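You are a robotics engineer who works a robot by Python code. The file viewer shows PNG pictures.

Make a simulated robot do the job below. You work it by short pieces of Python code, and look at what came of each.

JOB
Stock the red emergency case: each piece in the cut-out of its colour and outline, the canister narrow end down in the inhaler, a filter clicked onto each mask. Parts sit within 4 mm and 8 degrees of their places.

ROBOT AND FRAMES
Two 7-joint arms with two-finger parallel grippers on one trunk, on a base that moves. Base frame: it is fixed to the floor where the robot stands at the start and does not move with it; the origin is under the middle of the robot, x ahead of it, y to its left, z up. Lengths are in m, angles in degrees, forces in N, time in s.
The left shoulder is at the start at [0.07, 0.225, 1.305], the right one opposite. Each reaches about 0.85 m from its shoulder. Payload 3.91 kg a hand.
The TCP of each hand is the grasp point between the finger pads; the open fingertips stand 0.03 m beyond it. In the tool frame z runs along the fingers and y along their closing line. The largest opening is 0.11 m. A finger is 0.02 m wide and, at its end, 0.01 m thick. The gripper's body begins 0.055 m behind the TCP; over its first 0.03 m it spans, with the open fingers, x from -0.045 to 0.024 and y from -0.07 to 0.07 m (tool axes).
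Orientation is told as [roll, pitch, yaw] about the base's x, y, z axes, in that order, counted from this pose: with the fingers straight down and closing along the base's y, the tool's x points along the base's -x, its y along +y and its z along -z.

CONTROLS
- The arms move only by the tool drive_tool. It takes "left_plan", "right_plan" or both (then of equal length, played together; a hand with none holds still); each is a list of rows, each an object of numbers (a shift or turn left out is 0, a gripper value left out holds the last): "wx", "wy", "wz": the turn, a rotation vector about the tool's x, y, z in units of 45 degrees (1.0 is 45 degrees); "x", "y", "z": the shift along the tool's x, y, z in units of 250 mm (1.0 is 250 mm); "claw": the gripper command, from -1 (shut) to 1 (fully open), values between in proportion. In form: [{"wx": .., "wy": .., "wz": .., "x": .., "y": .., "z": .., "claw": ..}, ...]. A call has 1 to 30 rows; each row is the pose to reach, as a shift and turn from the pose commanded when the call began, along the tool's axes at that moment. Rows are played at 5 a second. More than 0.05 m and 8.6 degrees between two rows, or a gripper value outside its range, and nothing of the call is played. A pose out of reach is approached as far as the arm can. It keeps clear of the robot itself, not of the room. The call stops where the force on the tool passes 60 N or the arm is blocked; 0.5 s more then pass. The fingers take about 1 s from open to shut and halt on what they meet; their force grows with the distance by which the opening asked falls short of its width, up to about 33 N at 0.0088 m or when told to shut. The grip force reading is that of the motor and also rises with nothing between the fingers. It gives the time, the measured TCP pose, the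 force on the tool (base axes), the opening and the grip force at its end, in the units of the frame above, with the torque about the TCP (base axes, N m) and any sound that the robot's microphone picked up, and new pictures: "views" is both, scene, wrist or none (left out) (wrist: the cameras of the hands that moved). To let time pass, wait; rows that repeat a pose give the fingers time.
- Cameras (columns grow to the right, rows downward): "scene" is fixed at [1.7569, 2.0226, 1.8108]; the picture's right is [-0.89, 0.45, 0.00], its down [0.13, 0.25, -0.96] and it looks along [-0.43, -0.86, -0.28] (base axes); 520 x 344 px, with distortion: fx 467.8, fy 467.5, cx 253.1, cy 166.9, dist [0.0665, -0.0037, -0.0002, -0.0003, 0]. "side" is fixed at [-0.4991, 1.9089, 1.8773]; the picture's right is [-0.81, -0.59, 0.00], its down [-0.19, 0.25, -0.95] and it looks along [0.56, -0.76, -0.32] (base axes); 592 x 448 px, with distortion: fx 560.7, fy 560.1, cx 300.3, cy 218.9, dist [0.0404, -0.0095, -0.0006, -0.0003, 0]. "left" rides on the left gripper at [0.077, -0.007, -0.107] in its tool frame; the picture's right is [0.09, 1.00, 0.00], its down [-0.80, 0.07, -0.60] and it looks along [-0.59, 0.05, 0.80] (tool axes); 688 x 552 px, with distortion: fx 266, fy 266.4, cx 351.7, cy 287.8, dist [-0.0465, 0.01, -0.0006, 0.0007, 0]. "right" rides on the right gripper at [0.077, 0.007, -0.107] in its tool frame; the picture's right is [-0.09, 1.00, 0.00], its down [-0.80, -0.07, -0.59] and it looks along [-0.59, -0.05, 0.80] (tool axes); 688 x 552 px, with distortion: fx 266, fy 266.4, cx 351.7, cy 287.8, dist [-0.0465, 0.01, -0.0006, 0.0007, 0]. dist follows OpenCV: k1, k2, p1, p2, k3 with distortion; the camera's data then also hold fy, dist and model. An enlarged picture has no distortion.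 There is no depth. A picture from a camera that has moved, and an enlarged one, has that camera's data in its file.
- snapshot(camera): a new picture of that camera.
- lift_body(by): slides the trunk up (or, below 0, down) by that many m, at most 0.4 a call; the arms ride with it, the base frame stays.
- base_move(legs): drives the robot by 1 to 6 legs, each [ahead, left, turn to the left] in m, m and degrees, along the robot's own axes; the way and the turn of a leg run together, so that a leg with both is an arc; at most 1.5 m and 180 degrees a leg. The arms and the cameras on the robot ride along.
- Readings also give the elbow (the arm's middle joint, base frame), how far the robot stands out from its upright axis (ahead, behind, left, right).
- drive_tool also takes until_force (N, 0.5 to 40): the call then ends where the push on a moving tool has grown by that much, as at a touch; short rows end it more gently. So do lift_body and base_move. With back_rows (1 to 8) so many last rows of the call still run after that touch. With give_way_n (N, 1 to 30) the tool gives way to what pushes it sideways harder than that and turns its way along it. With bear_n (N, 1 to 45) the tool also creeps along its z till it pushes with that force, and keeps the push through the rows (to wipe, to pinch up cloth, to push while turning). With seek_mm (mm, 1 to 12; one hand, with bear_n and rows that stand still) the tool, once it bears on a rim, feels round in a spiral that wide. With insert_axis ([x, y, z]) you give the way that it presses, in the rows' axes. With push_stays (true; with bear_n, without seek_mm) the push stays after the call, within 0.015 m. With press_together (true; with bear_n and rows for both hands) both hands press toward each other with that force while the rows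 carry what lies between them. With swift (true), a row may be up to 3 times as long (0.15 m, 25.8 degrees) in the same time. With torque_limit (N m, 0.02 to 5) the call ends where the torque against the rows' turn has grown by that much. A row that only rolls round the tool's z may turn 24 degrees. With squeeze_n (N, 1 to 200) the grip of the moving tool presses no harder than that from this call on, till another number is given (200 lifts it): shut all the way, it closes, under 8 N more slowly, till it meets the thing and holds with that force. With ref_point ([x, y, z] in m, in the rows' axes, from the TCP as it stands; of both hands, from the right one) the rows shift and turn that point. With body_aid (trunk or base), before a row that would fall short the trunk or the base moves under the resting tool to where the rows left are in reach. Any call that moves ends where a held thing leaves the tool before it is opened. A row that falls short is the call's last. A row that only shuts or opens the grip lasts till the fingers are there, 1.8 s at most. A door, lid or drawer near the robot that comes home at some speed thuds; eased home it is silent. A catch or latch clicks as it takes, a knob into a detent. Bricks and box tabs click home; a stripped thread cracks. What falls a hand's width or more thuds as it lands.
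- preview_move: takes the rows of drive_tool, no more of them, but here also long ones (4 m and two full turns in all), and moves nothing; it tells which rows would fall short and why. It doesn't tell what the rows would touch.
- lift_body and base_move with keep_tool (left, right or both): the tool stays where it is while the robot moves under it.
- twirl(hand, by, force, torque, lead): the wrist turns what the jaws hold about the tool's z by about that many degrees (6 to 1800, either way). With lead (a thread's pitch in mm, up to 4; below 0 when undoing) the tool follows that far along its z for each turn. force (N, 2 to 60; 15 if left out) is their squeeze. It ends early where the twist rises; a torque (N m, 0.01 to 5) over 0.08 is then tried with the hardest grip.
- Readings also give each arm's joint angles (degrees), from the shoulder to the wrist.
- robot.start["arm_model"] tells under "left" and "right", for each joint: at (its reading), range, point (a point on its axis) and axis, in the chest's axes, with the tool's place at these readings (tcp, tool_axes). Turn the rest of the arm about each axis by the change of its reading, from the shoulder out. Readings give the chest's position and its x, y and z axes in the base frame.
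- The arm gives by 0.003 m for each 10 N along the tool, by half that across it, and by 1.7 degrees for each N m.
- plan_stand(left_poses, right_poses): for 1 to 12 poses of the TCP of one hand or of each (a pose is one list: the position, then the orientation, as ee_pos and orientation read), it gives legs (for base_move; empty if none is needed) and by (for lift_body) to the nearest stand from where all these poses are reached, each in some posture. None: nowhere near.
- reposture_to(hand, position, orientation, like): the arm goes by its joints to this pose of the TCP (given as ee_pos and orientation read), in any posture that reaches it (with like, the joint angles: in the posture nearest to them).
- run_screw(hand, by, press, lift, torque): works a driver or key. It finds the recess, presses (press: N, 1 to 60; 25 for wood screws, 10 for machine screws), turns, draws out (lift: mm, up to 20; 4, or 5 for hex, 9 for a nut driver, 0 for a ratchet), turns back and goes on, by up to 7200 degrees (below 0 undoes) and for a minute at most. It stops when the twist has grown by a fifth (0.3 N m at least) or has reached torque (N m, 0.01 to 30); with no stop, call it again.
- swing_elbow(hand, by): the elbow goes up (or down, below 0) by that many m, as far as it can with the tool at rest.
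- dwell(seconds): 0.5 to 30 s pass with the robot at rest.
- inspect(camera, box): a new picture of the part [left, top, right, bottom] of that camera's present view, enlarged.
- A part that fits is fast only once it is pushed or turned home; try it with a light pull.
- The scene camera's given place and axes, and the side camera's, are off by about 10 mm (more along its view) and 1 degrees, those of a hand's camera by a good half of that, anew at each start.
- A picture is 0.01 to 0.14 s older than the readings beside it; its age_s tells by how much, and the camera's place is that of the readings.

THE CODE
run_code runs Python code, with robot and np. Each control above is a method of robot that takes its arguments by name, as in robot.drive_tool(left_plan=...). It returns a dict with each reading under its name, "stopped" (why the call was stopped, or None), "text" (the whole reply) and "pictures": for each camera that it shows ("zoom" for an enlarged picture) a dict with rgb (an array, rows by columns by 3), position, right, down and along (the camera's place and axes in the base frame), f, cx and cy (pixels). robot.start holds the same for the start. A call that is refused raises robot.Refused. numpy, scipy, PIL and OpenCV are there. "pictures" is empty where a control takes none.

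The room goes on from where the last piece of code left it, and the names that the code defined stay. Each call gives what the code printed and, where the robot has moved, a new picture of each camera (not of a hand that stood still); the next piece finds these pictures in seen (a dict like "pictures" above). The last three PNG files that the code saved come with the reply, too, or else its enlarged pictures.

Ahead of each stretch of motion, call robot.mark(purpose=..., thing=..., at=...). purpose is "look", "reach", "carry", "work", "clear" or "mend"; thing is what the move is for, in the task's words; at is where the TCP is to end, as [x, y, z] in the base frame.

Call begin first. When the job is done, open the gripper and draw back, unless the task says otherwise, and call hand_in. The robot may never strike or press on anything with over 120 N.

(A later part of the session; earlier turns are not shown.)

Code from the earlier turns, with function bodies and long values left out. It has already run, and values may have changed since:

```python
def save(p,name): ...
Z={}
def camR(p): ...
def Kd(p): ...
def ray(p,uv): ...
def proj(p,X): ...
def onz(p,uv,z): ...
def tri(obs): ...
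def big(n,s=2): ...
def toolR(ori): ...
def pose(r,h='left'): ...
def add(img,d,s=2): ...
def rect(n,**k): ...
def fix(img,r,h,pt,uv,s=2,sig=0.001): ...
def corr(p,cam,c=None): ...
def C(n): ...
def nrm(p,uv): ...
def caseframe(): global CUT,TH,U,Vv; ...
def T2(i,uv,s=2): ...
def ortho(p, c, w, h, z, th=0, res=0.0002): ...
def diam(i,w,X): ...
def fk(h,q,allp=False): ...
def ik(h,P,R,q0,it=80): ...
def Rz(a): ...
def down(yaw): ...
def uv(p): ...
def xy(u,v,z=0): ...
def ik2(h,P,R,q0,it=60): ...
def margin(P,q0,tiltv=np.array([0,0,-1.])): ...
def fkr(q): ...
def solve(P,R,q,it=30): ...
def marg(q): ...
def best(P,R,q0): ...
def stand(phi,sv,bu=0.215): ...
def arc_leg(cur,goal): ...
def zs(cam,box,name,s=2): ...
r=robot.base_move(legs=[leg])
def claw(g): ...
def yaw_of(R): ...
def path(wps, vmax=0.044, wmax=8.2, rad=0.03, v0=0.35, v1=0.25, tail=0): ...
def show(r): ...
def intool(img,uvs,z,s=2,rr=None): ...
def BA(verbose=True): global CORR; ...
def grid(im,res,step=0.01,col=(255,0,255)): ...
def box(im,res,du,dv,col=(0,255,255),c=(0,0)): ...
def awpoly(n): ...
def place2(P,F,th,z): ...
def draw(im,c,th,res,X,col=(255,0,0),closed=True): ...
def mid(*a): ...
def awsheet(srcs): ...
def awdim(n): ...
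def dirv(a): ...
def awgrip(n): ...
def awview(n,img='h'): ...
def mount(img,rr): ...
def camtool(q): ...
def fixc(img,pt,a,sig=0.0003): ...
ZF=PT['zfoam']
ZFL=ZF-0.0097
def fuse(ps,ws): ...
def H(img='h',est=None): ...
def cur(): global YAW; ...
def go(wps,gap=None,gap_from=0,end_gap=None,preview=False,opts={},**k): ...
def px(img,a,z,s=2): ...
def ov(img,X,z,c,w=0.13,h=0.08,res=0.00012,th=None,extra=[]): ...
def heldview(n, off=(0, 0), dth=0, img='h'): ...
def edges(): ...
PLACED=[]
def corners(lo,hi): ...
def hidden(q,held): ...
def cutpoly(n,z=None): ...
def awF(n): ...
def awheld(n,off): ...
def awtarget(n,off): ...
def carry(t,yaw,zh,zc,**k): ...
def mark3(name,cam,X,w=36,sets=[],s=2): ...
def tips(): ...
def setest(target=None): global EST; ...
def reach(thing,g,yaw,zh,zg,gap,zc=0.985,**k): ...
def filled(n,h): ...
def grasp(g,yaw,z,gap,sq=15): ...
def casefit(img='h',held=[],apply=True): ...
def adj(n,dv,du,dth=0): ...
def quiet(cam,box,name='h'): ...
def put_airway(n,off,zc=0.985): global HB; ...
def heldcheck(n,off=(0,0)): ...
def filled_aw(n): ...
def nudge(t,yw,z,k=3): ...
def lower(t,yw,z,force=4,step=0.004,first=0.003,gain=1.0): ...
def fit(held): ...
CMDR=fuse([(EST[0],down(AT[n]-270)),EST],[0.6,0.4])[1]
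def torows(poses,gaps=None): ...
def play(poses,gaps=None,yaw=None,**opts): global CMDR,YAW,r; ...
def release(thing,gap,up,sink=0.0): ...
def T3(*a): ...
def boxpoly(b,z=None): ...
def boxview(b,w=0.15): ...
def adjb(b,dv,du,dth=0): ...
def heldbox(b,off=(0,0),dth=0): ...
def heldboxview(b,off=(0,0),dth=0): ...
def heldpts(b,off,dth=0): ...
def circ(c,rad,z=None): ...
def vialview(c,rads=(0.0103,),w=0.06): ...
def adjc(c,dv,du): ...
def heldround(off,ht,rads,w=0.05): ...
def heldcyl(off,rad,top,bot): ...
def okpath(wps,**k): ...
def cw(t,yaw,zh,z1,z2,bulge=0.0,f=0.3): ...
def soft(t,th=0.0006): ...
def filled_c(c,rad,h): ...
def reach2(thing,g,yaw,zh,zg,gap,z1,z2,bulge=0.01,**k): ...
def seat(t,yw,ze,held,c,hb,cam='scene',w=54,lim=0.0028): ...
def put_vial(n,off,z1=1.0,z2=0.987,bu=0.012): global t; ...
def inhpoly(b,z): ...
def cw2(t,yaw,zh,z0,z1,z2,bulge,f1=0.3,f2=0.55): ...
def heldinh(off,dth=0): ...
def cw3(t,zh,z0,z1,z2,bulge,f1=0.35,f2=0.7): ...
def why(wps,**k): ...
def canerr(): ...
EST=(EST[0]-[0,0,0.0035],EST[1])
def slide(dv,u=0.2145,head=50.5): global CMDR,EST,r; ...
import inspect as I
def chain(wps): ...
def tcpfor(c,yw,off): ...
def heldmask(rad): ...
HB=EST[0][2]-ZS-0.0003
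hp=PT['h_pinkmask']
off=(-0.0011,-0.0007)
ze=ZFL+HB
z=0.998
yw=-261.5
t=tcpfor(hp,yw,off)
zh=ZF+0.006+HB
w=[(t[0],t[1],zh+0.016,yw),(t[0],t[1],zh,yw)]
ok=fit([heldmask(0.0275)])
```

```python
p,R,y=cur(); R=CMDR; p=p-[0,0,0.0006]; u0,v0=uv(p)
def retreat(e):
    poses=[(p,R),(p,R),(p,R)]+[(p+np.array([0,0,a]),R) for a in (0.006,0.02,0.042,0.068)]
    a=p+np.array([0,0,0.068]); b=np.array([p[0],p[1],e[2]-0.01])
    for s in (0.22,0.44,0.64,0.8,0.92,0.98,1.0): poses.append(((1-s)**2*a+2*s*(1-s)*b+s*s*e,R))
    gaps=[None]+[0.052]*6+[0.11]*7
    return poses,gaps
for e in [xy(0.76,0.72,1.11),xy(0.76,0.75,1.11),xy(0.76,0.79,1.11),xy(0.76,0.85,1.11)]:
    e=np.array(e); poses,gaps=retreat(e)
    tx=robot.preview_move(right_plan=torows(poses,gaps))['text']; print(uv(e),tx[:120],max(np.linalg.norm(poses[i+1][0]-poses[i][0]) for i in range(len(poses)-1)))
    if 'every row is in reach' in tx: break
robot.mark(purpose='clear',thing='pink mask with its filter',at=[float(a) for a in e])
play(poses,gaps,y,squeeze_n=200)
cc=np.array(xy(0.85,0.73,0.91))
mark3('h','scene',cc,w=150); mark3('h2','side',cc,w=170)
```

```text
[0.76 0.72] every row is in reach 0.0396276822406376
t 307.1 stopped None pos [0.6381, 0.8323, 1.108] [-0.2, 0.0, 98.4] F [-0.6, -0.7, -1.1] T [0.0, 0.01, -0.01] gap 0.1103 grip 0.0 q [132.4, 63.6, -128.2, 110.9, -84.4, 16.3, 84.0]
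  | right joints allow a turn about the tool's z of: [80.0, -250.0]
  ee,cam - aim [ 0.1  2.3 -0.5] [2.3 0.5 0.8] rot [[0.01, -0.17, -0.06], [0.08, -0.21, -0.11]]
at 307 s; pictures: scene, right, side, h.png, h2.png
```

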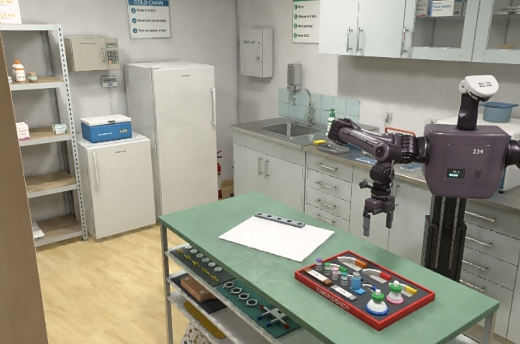

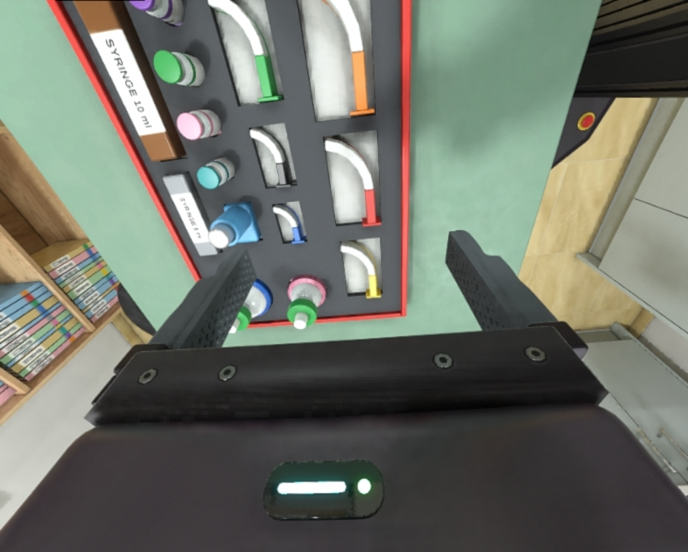

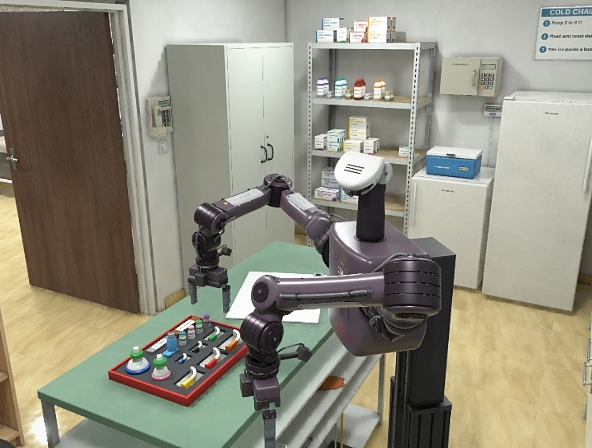

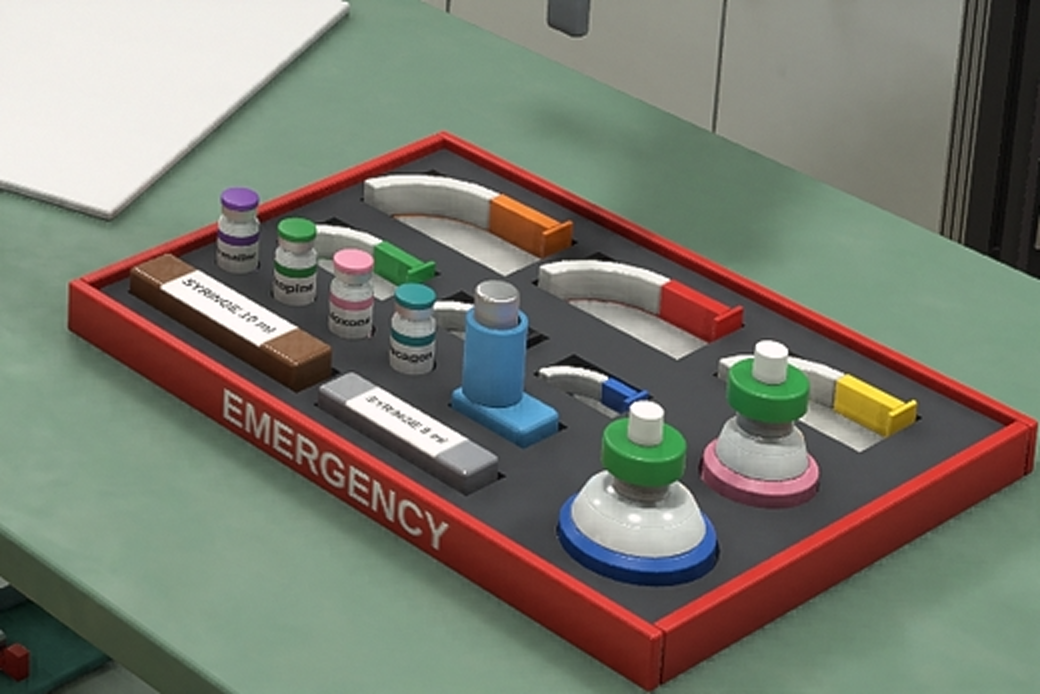

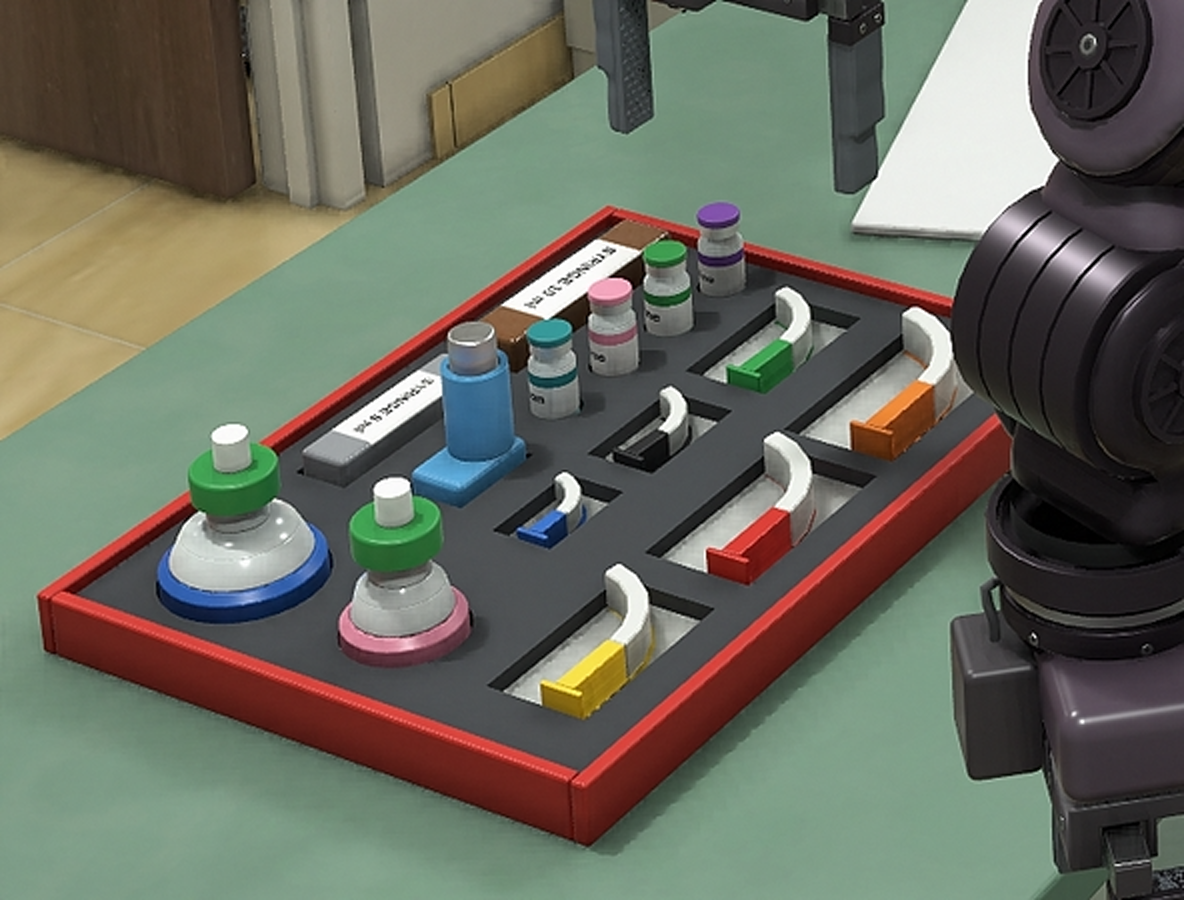

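```python
quiet('right',[120,0,440,330]); print(casefit(held=[]))
print(list(CUT.keys()))
names=['green','yellow','black','orange','red','blue']
ims=[]
for i,n in enumerate(names):
    X=[np.array(a) for a in PLACED[7*i:7*i+7]]; A=np.vstack(X); zt=A[:,2].max()
    tops=[a[a[:,2]>zt-1e-4] for a in X]
    c=np.append((A.min(0)+A.max(0))[:2]/2,zt)
    cam=corr(seen['right'],'right') if False else None
    px=proj(H('h'),np.vstack(tops)); 
    # pixel box in the full picture
    sc=(440-120)/Z['h']['rgb'].shape[1]
    ims.append((n,c,tops,zt,px))
Zall=Z['h']
out=[]
for n,c,tops,zt,px in ims:
    Z['h']=Zall
    print(n,zt,px.min(0).round(),px.max(0).round())
boxes={'black':[225,105,325,205],'blue':[245,180,335,265],'green':[190,0,310,120],'red':[295,115,410,240],'orange':[280,0,410,135],'yellow':[315,222,410,312]}
for n,c,tops,zt,px in ims:
    quiet('right',boxes[n]); w_=0.09 if n in('black','blue') else 0.125
    out.append(ov('h',tops,zt,c,w=w_,h=w_*0.55,res=w_/760,th=cur()[2]-90))
print([o.shape for o in out])
hmin=min(o.shape[0] for o in out); wmin=min(o.shape[1] for o in out); out=[o[:hmin,:wmin] for o in out]
save(np.vstack([np.hstack(out[0:2]),np.hstack(out[2:4]),np.hstack(out[4:6])]),'chk.png')
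```

```text
casefit n 371 shift mm [10.16  0.5   1.55] rot [-0.51  2.19  0.15] bias 0.25 mad 0.37
False
['orange', 'red', 'yellow', 'green', 'black', 'blue', 'inh', 'brown', 'grey']
green 0.9117674451532172 [218. -20.] [349. 176.]
yellow 0.9131174451532171 [449. 412.] [512. 495.]
black 0.9090674451532171 [299. 223.] [374. 319.]
orange 0.9158174451532172 [368. -66.] [503. 204.]
red 0.9144674451532171 [423. 241.] [511. 381.]
blue 0.9077174451532172 [339. 350.] [391. 409.]
[(418, 760, 3), (418, 760, 3), (418, 760, 3), (418, 760, 3), (418, 760, 3), (418, 760, 3)]
at 307 s; pictures: chk.png
```

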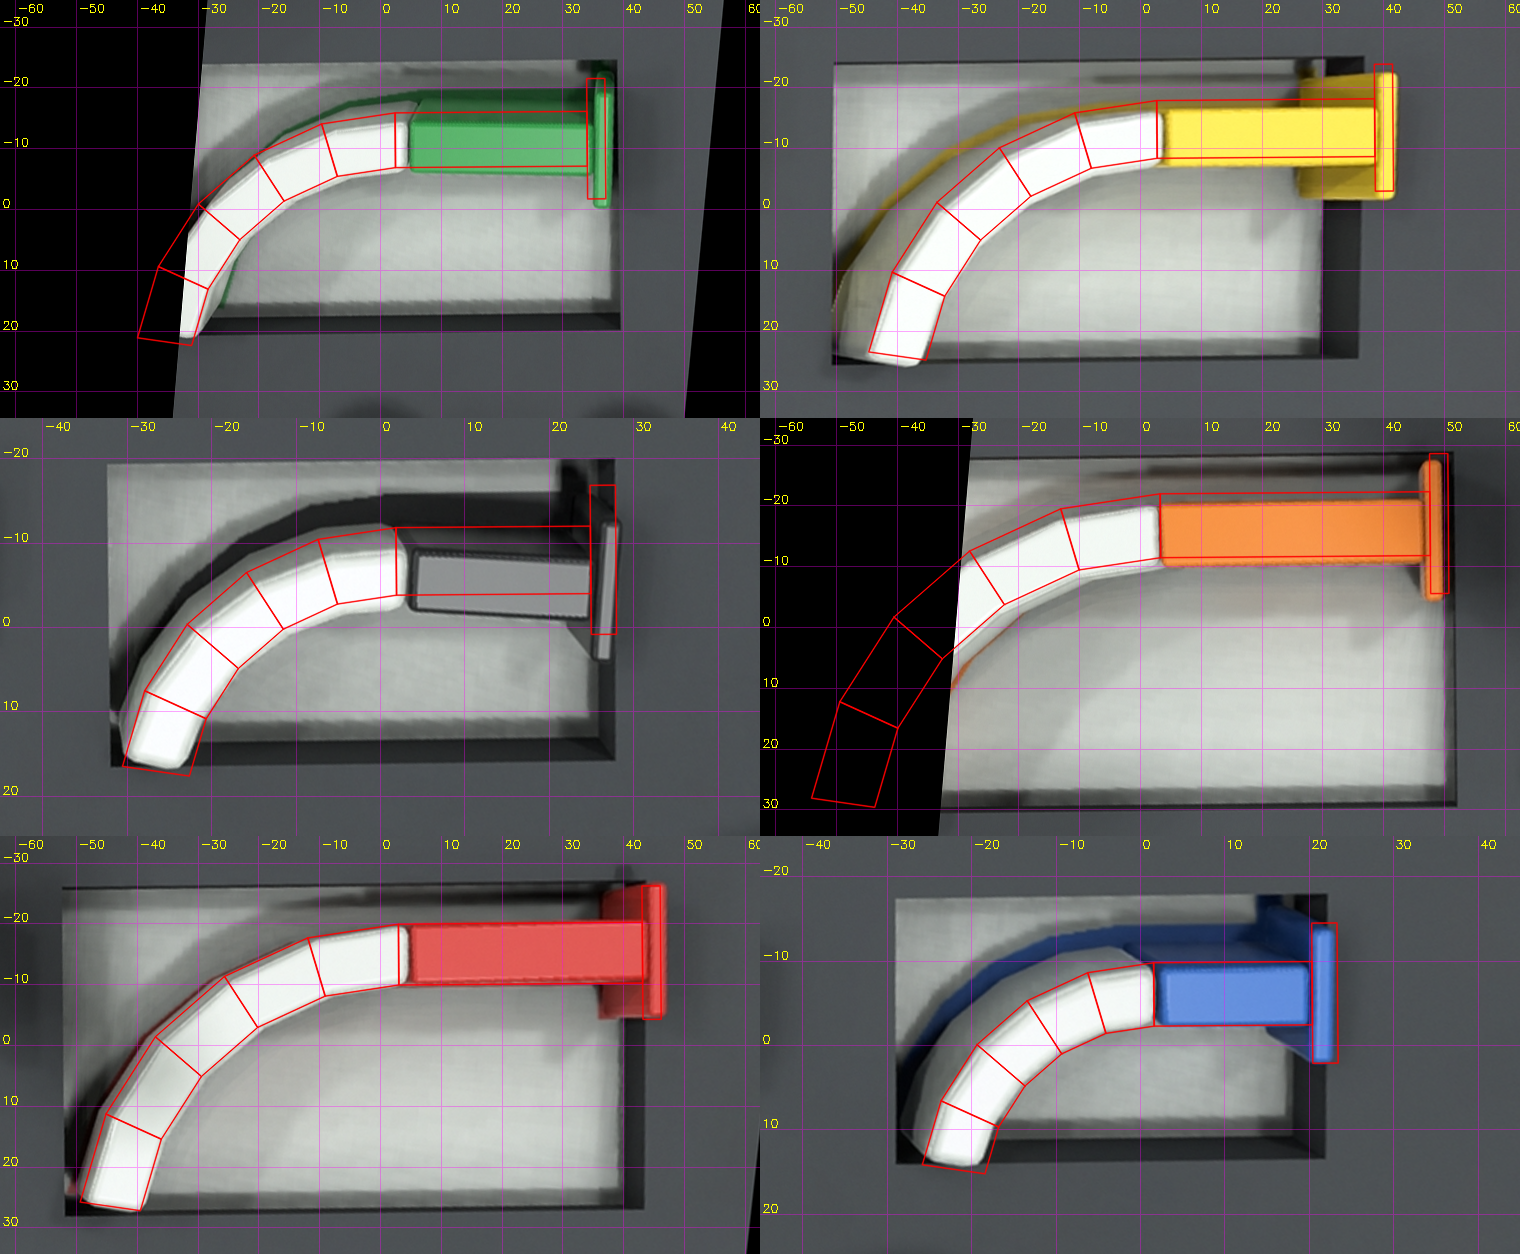

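```python
n,c,tops,zt,px=ims[2]
quiet('right',[238,115,312,195])
a1=ov('h',tops,zt,c,w=0.075,h=0.05,res=0.075/1100,th=cur()[2]-90)
a2=ov('h',[cutpoly('black')],ZF,np.array([c[0],c[1],ZF]),w=0.075,h=0.05,res=0.075/1100,th=cur()[2]-90)
save(np.vstack([a1,a2]),'blk.png')
mark3('sh','scene',np.array(xy(0.78,0.2,0.89)),w=170)
mark3('in','side',np.array(xy(0.9,0.68,0.92)),w=75)
```

```text
at 307 s; pictures: blk.png, sh.png, in.png
```

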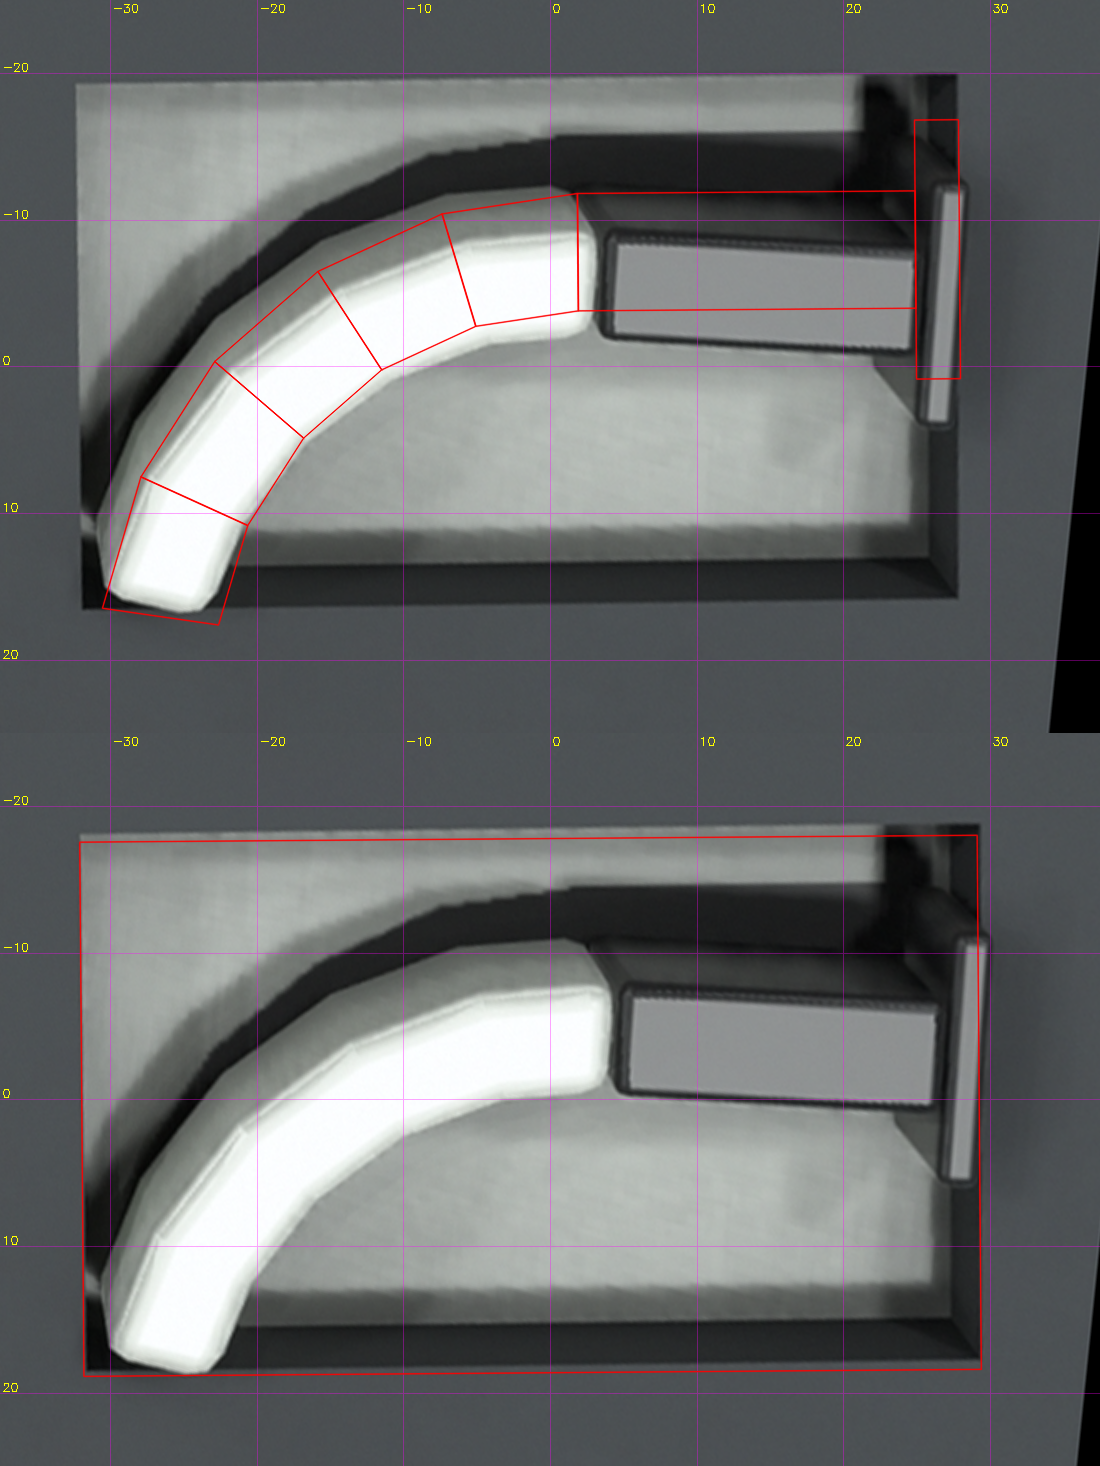

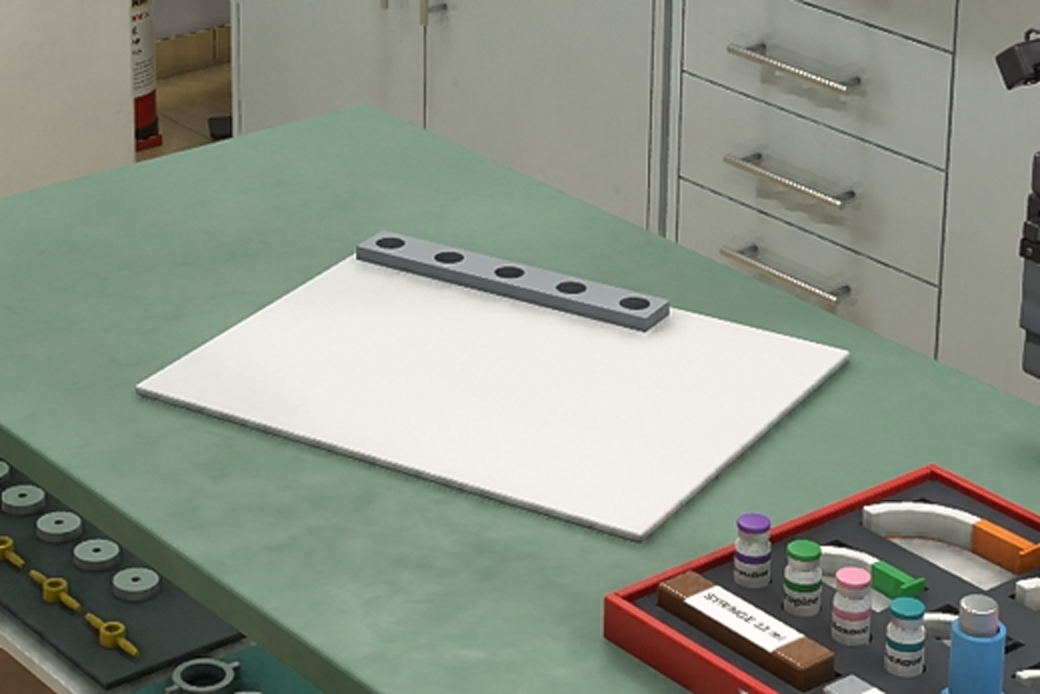

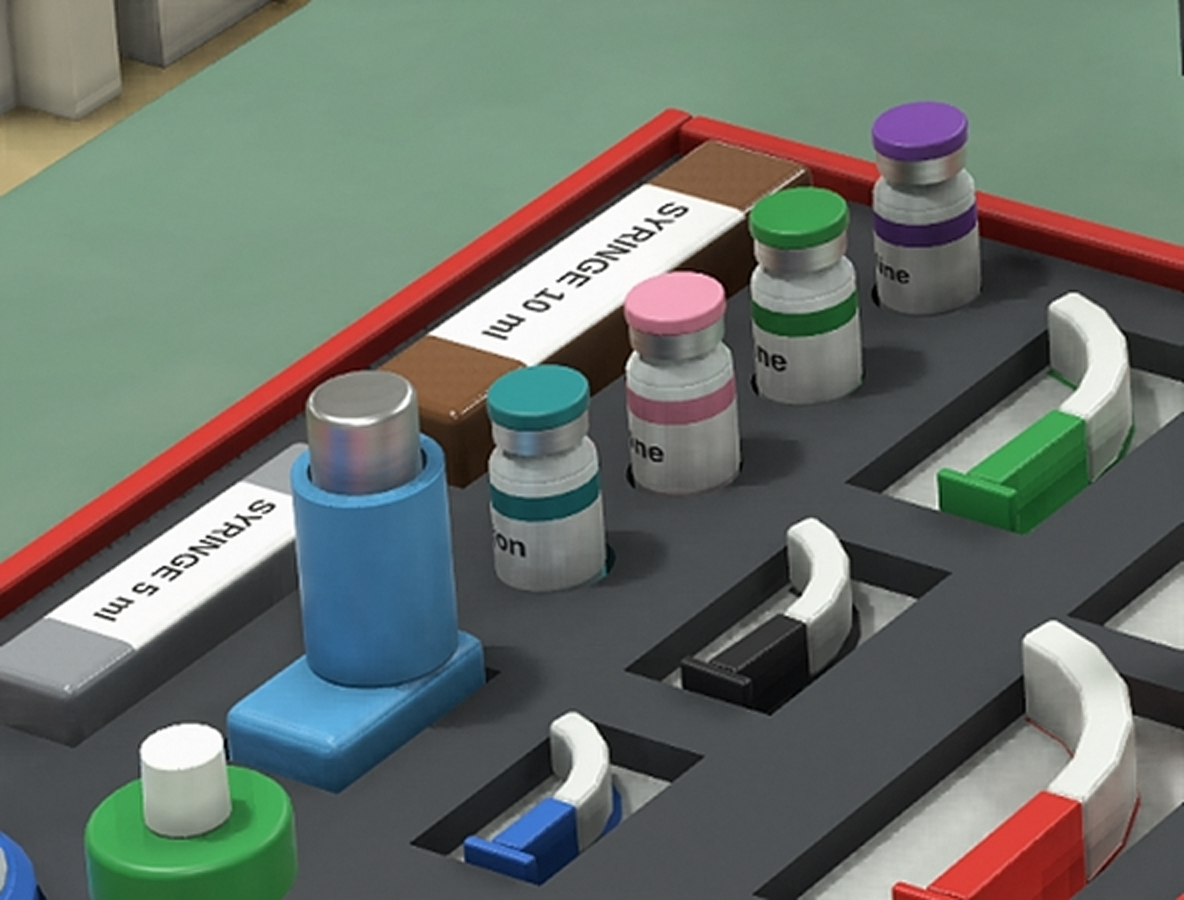

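```python
cB=c.copy(); y0=cur()[2]; topsB=tops; ztB=zt
def pb(v_,u_): return cB+1e-3*(v_*dirv(y0)+(u_+0.55)*dirv(y0-90))
g=pb(11.5,-5.25); tB=pb(10.9,-8.1); yg=y0-3.0; yt=-261.1
print(uv(g),uv(tB),yg)
zg=ZF+0.0324+0.0012
p=EST[0].copy()
w=[(*xy(0.795,0.712,1.04),y0-1.5),(g[0],g[1],0.985,yg),(g[0],g[1],0.953,yg)]
print(why(w,vmax=0.036))
robot.mark(purpose='mend',thing='black airway, turned on its outline',at=[float(tB[0]),float(tB[1]),float(zg)])
go(w,gap=0.022,vmax=0.036,opts=dict(squeeze_n=200))
print(fit([]), (g-EST[0])[:2]*1e3, EST[0][2])
quiet('right',[270,130,430,310])
p,R,y=cur()
fing=[np.array([p+R@np.array([a,b_,0]) for a,b_ in((-0.01,s*0.011),(0.01,s*0.011),(0.01,s*0.021),(-0.01,s*0.021))])*[1,1,0]+[0,0,ztB] for s in(1,-1)]
save(ov('h',topsB,ztB,cB,w=0.08,h=0.06,res=0.08/1100,th=y0-90,extra=fing),'blk.png')
```

```text
[0.8366 0.7042] [0.8337 0.7036] -264.4459880205413
(8, 'every row is in reach')
t 309.8 stopped None pos [0.7041, 0.8279, 0.9475] [-0.1, 0.1, 95.6] F [0.1, -0.2, -0.1] T [-0.01, 0.03, -0.02] gap 0.0223 grip 0.1 q [102.2, 62.1, -124.0, 92.4, -66.5, 4.5, 74.4]
  | right joints allow a turn about the tool's z of: [100.0, -250.0]
  ee,cam - aim [-12.    1.5  -4. ] [-12.4  -0.1  -2.4] rot [[-0.09, -0.11, 0.05], [-0.12, -0.03, -0.05]]
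casefit n 44 shift mm [ 0.1  -0.7  -0.43] rot [-0.01 -0.01  0.06] bias 0.11 mad 0.08
False [7.5435 0.3685] 0.9506863392570161
at 310 s; pictures: scene, right, side, blk.png
```

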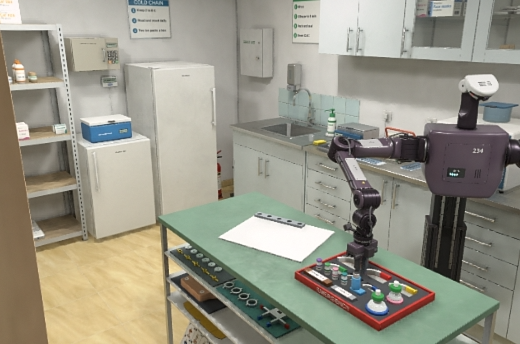

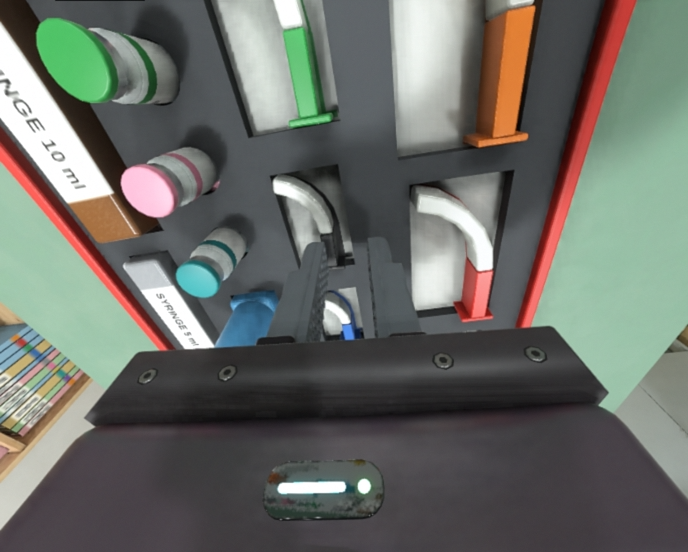

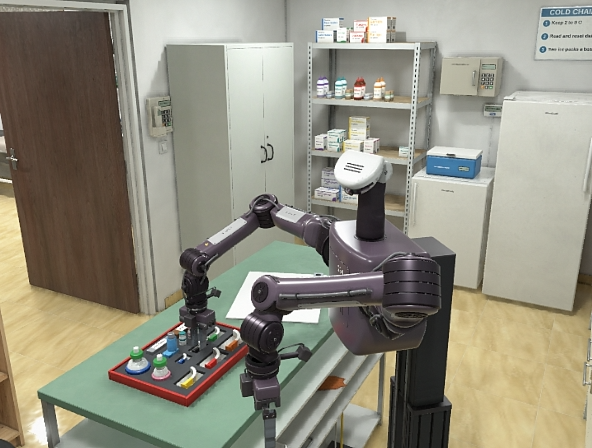

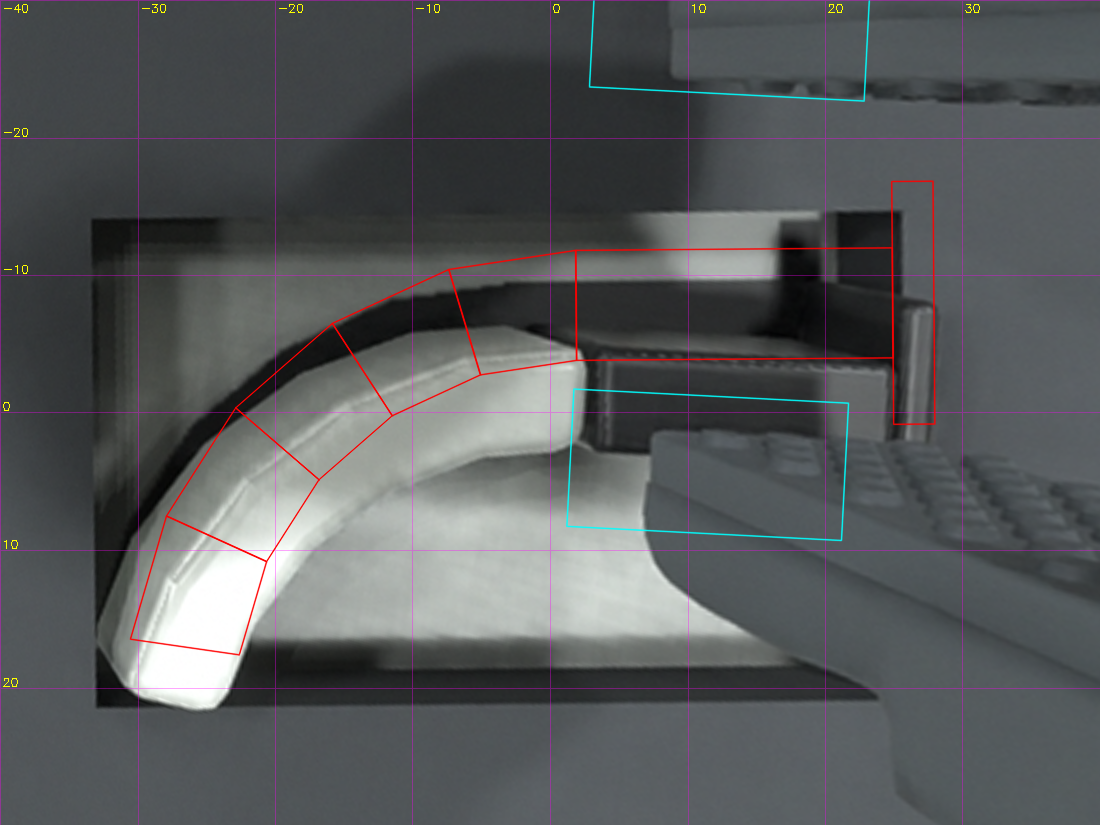

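```python
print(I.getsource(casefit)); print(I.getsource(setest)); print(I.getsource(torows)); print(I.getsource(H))
setest(None); print(EST[0],cur()[2])
quiet('right',[110,10,600,350]); print(casefit(held=[])); print(EST[0],(g-EST[0])[:2]*1e3)
quiet('right',[260,130,420,310])
p,R,y=cur()
fing=[np.array([p+R@np.array([a,b_,0]) for a,b_ in((-0.01,s*0.011),(0.01,s*0.011),(0.01,s*0.021),(-0.01,s*0.021))])*[1,1,0]+[0,0,ztB] for s in(1,-1)]
a1=ov('h',topsB,ztB,cB,w=0.08,h=0.06,res=0.08/1000,th=y0-90,extra=fing)
a2=ov('h',[cutpoly('black')],ZF,np.array([cB[0],cB[1],ZF]),w=0.08,h=0.05,res=0.08/1000,th=y0-90)
save(np.vstack([a1,a2]),'blk.png')
```

```text
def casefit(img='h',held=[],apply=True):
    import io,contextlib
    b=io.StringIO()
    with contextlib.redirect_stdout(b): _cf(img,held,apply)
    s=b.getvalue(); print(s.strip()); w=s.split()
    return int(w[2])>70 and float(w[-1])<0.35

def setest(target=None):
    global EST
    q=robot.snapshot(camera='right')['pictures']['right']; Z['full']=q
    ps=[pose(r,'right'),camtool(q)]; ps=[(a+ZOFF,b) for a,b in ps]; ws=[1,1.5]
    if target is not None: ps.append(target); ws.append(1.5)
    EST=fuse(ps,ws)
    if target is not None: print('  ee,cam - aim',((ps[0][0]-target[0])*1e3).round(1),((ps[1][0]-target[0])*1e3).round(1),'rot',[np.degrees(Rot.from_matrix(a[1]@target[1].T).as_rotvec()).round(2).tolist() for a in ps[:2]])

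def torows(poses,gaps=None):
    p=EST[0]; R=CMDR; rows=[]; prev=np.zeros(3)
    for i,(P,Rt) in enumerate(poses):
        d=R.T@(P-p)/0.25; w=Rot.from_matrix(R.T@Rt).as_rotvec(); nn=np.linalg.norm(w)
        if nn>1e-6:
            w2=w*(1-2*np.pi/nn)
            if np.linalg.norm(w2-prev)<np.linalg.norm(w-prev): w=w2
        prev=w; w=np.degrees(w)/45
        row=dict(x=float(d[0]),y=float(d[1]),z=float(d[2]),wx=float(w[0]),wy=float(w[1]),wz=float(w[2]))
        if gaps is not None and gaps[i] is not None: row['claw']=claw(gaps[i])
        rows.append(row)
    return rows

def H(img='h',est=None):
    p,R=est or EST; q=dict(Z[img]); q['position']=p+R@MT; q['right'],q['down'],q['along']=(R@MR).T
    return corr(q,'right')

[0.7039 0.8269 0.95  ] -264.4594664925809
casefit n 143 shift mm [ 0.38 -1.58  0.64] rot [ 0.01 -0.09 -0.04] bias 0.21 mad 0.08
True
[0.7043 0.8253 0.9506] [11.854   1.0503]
at 310 s; pictures: blk.png
```

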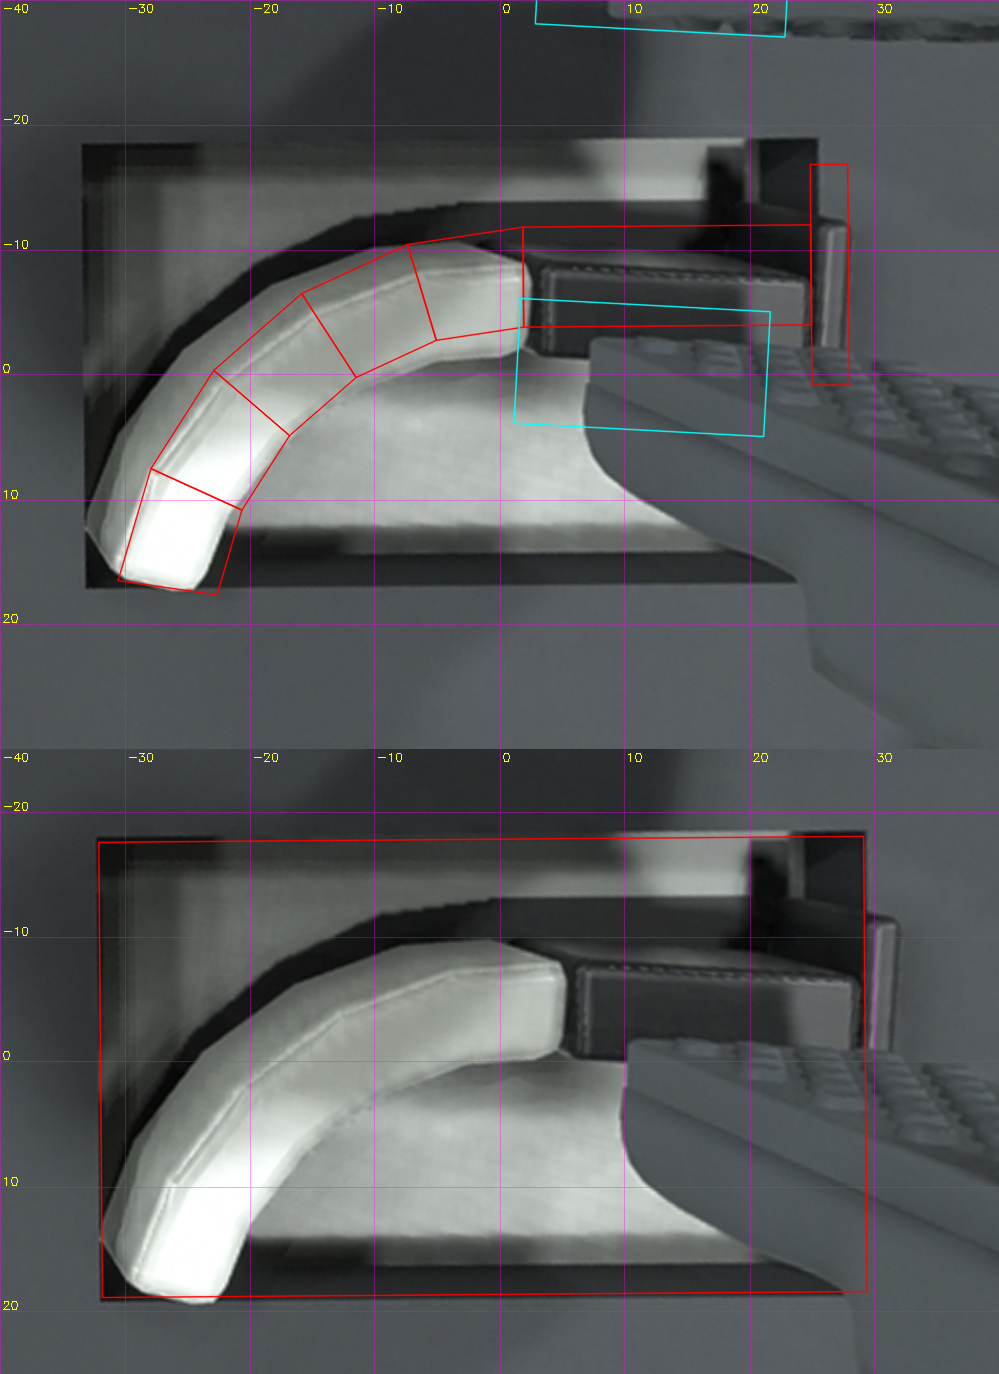

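```python
g=pb(11.5,-4.9-0.55); tB=pb(10.9,-8.0-0.55)
p=EST[0].copy(); gg=soft(g,0.0004); gg=p+(g-p)*0.97
fr=[(0.25,0.02),(0.65,0.1),(0.92,0.25),(1,0.5),(1,0.8),(1,0.95),(1,1),(1,1),(1,1)]
poses=[(np.array([p[0]+a*(gg[0]-p[0]),p[1]+a*(gg[1]-p[1]),p[2]+b_*(zg-p[2])]),down(yg)) for a,b_ in fr]
play(poses,[0.022]*(len(poses)-1)+[0],yg,squeeze_n=10)
def look():
    quiet('right',[110,10,600,350]); keep=EST
    ok=casefit(held=[np.array(a) for a in PLACED[14:21]]); print(ok)
    return ok,keep
ok,keep=look()
if not ok: EST=keep
print(EST[0],(g-EST[0])[:2]*1e3,cur()[2])
quiet('right',[260,130,420,310])
a1=ov('h',topsB,ztB,cB,w=0.08,h=0.06,res=0.08/1000,th=y0-90)
a2=ov('h',[cutpoly('black')],ZF,np.array([cB[0],cB[1],ZF]),w=0.08,h=0.05,res=0.08/1000,th=y0-90)
save(np.vstack([a1,a2]),'blk.png')
mark3('in','side',np.array([cB[0],cB[1],0.91]),w=50)
```

```text
t 312.9 stopped None pos [0.7149, 0.828, 0.9348] [0.1, 0.2, 95.5] F [0.1, 0.1, -0.3] T [0.0, -0.01, 0.03] gap 0.0077 grip 10.0 q [99.7, 60.5, -124.1, 88.3, -64.6, 5.4, 72.4]
  | right_mean force: [-0.15, 0.09, 0.01] / right joints allow a turn about the tool's z of: [100.0, -250.0]
  ee,cam - aim [-0.7  1.7  0. ] [ 0.4 -0.2  0. ] rot [[-0.21, 0.08, -0.05], [-0.16, 0.15, -0.09]]
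casefit n 145 shift mm [ 0.33 -0.76  0.06] rot [-0.01 -0.02  0.03] bias 0.24 mad 0.1
True
[0.7159 0.8259 0.9363] [0.0521 0.4576] -264.461498824375
at 313 s; pictures: scene, right, side, blk.png, in.png
```

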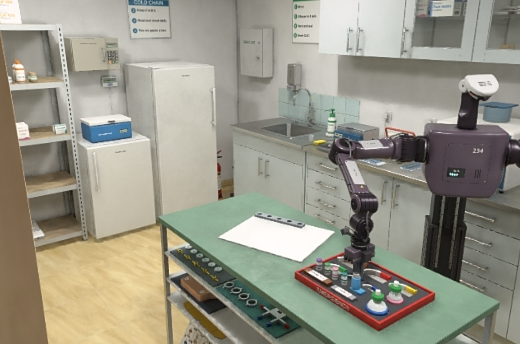

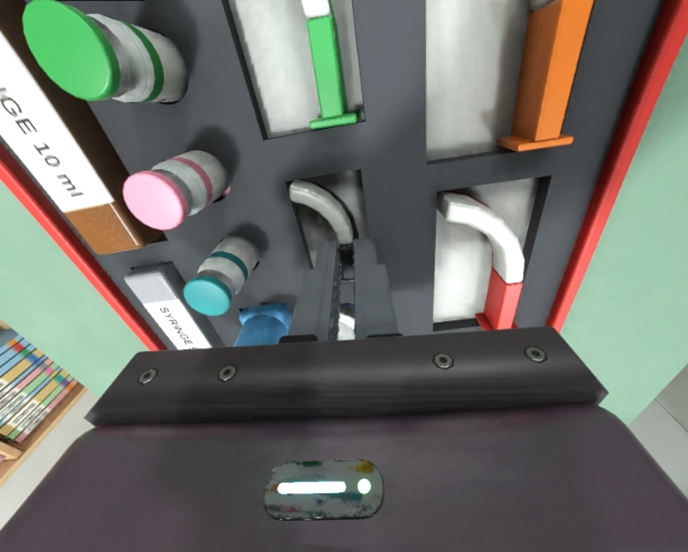

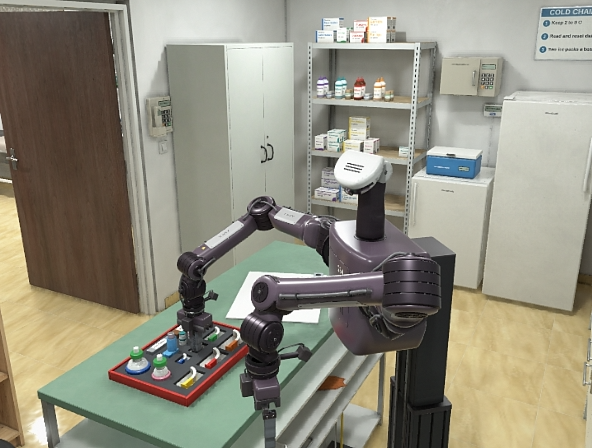

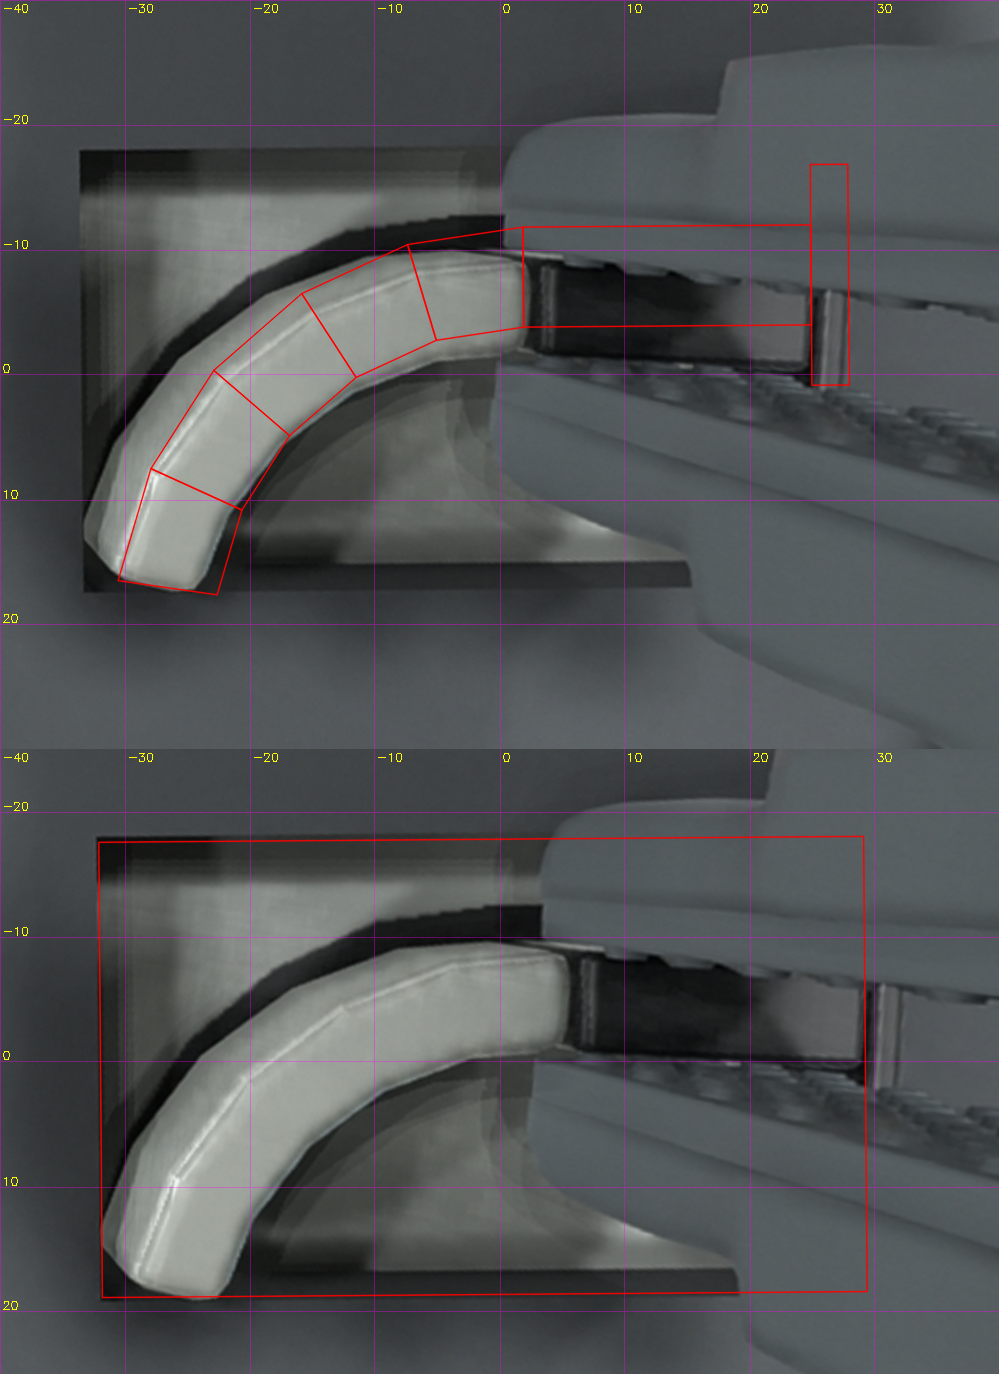

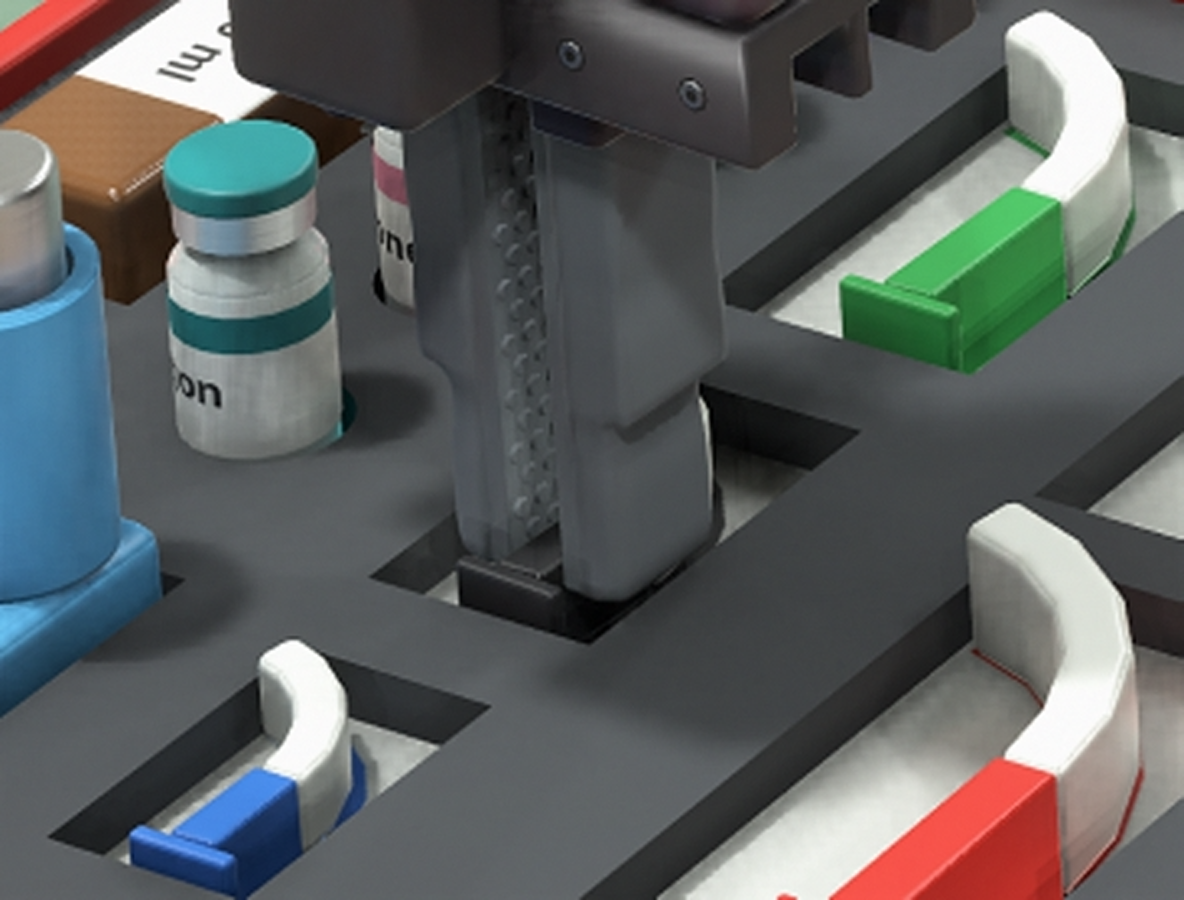

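```python
p=EST[0].copy(); y=cur()[2]; d=1e-3*(-0.3*dirv(y0)-2.8*dirv(y0-90))
poses=[(p+a*d+np.array([0,0,h_]),down(y+a*3.3)) for a,h_ in ((0.05,0.0008),(0.4,0.0012),(0.8,0.0012),(1,0.0006),(1,-0.0002))]
play(poses,None,y+3.3,until_force=5)
ok,keep=look()
if not ok: EST=keep
print(EST[0],(EST[0]-p)*1e3,cur()[2])
quiet('right',[260,130,420,310])
a1=ov('h',topsB,ztB,cB,w=0.08,h=0.06,res=0.08/1000,th=y0-90)
a2=ov('h',[cutpoly('black')],ZF,np.array([cB[0],cB[1],ZF]),w=0.08,h=0.05,res=0.08/1000,th=y0-90)
save(np.vstack([a1,a2]),'blk.png')
```

```text
t 314.7 stopped None pos [0.7119, 0.8275, 0.934] [0.0, 0.0, 98.8] F [-0.1, 0.6, 1.1] T [-0.01, -0.03, 0.0] gap 0.0077 grip 9.0 q [99.9, 61.0, -124.3, 89.0, -64.3, 5.2, 69.3]
  | right joints allow a turn about the tool's z of: [100.0, -240.0]
  ee,cam - aim [-1.2  2.3 -0.6] [ 1.5 -0.3  0.6] rot [[0.0, 0.0, -0.04], [0.04, 0.07, -0.0]]
casefit n 145 shift mm [ 0.78 -0.74 -0.01] rot [ 0.01 -0.04 -0.01] bias 0.24 mad 0.08
True
[0.7142 0.8249 0.9362] [-1.6861 -0.9803 -0.1385] -261.1821012821239
at 315 s; pictures: scene, right, side, blk.png
```

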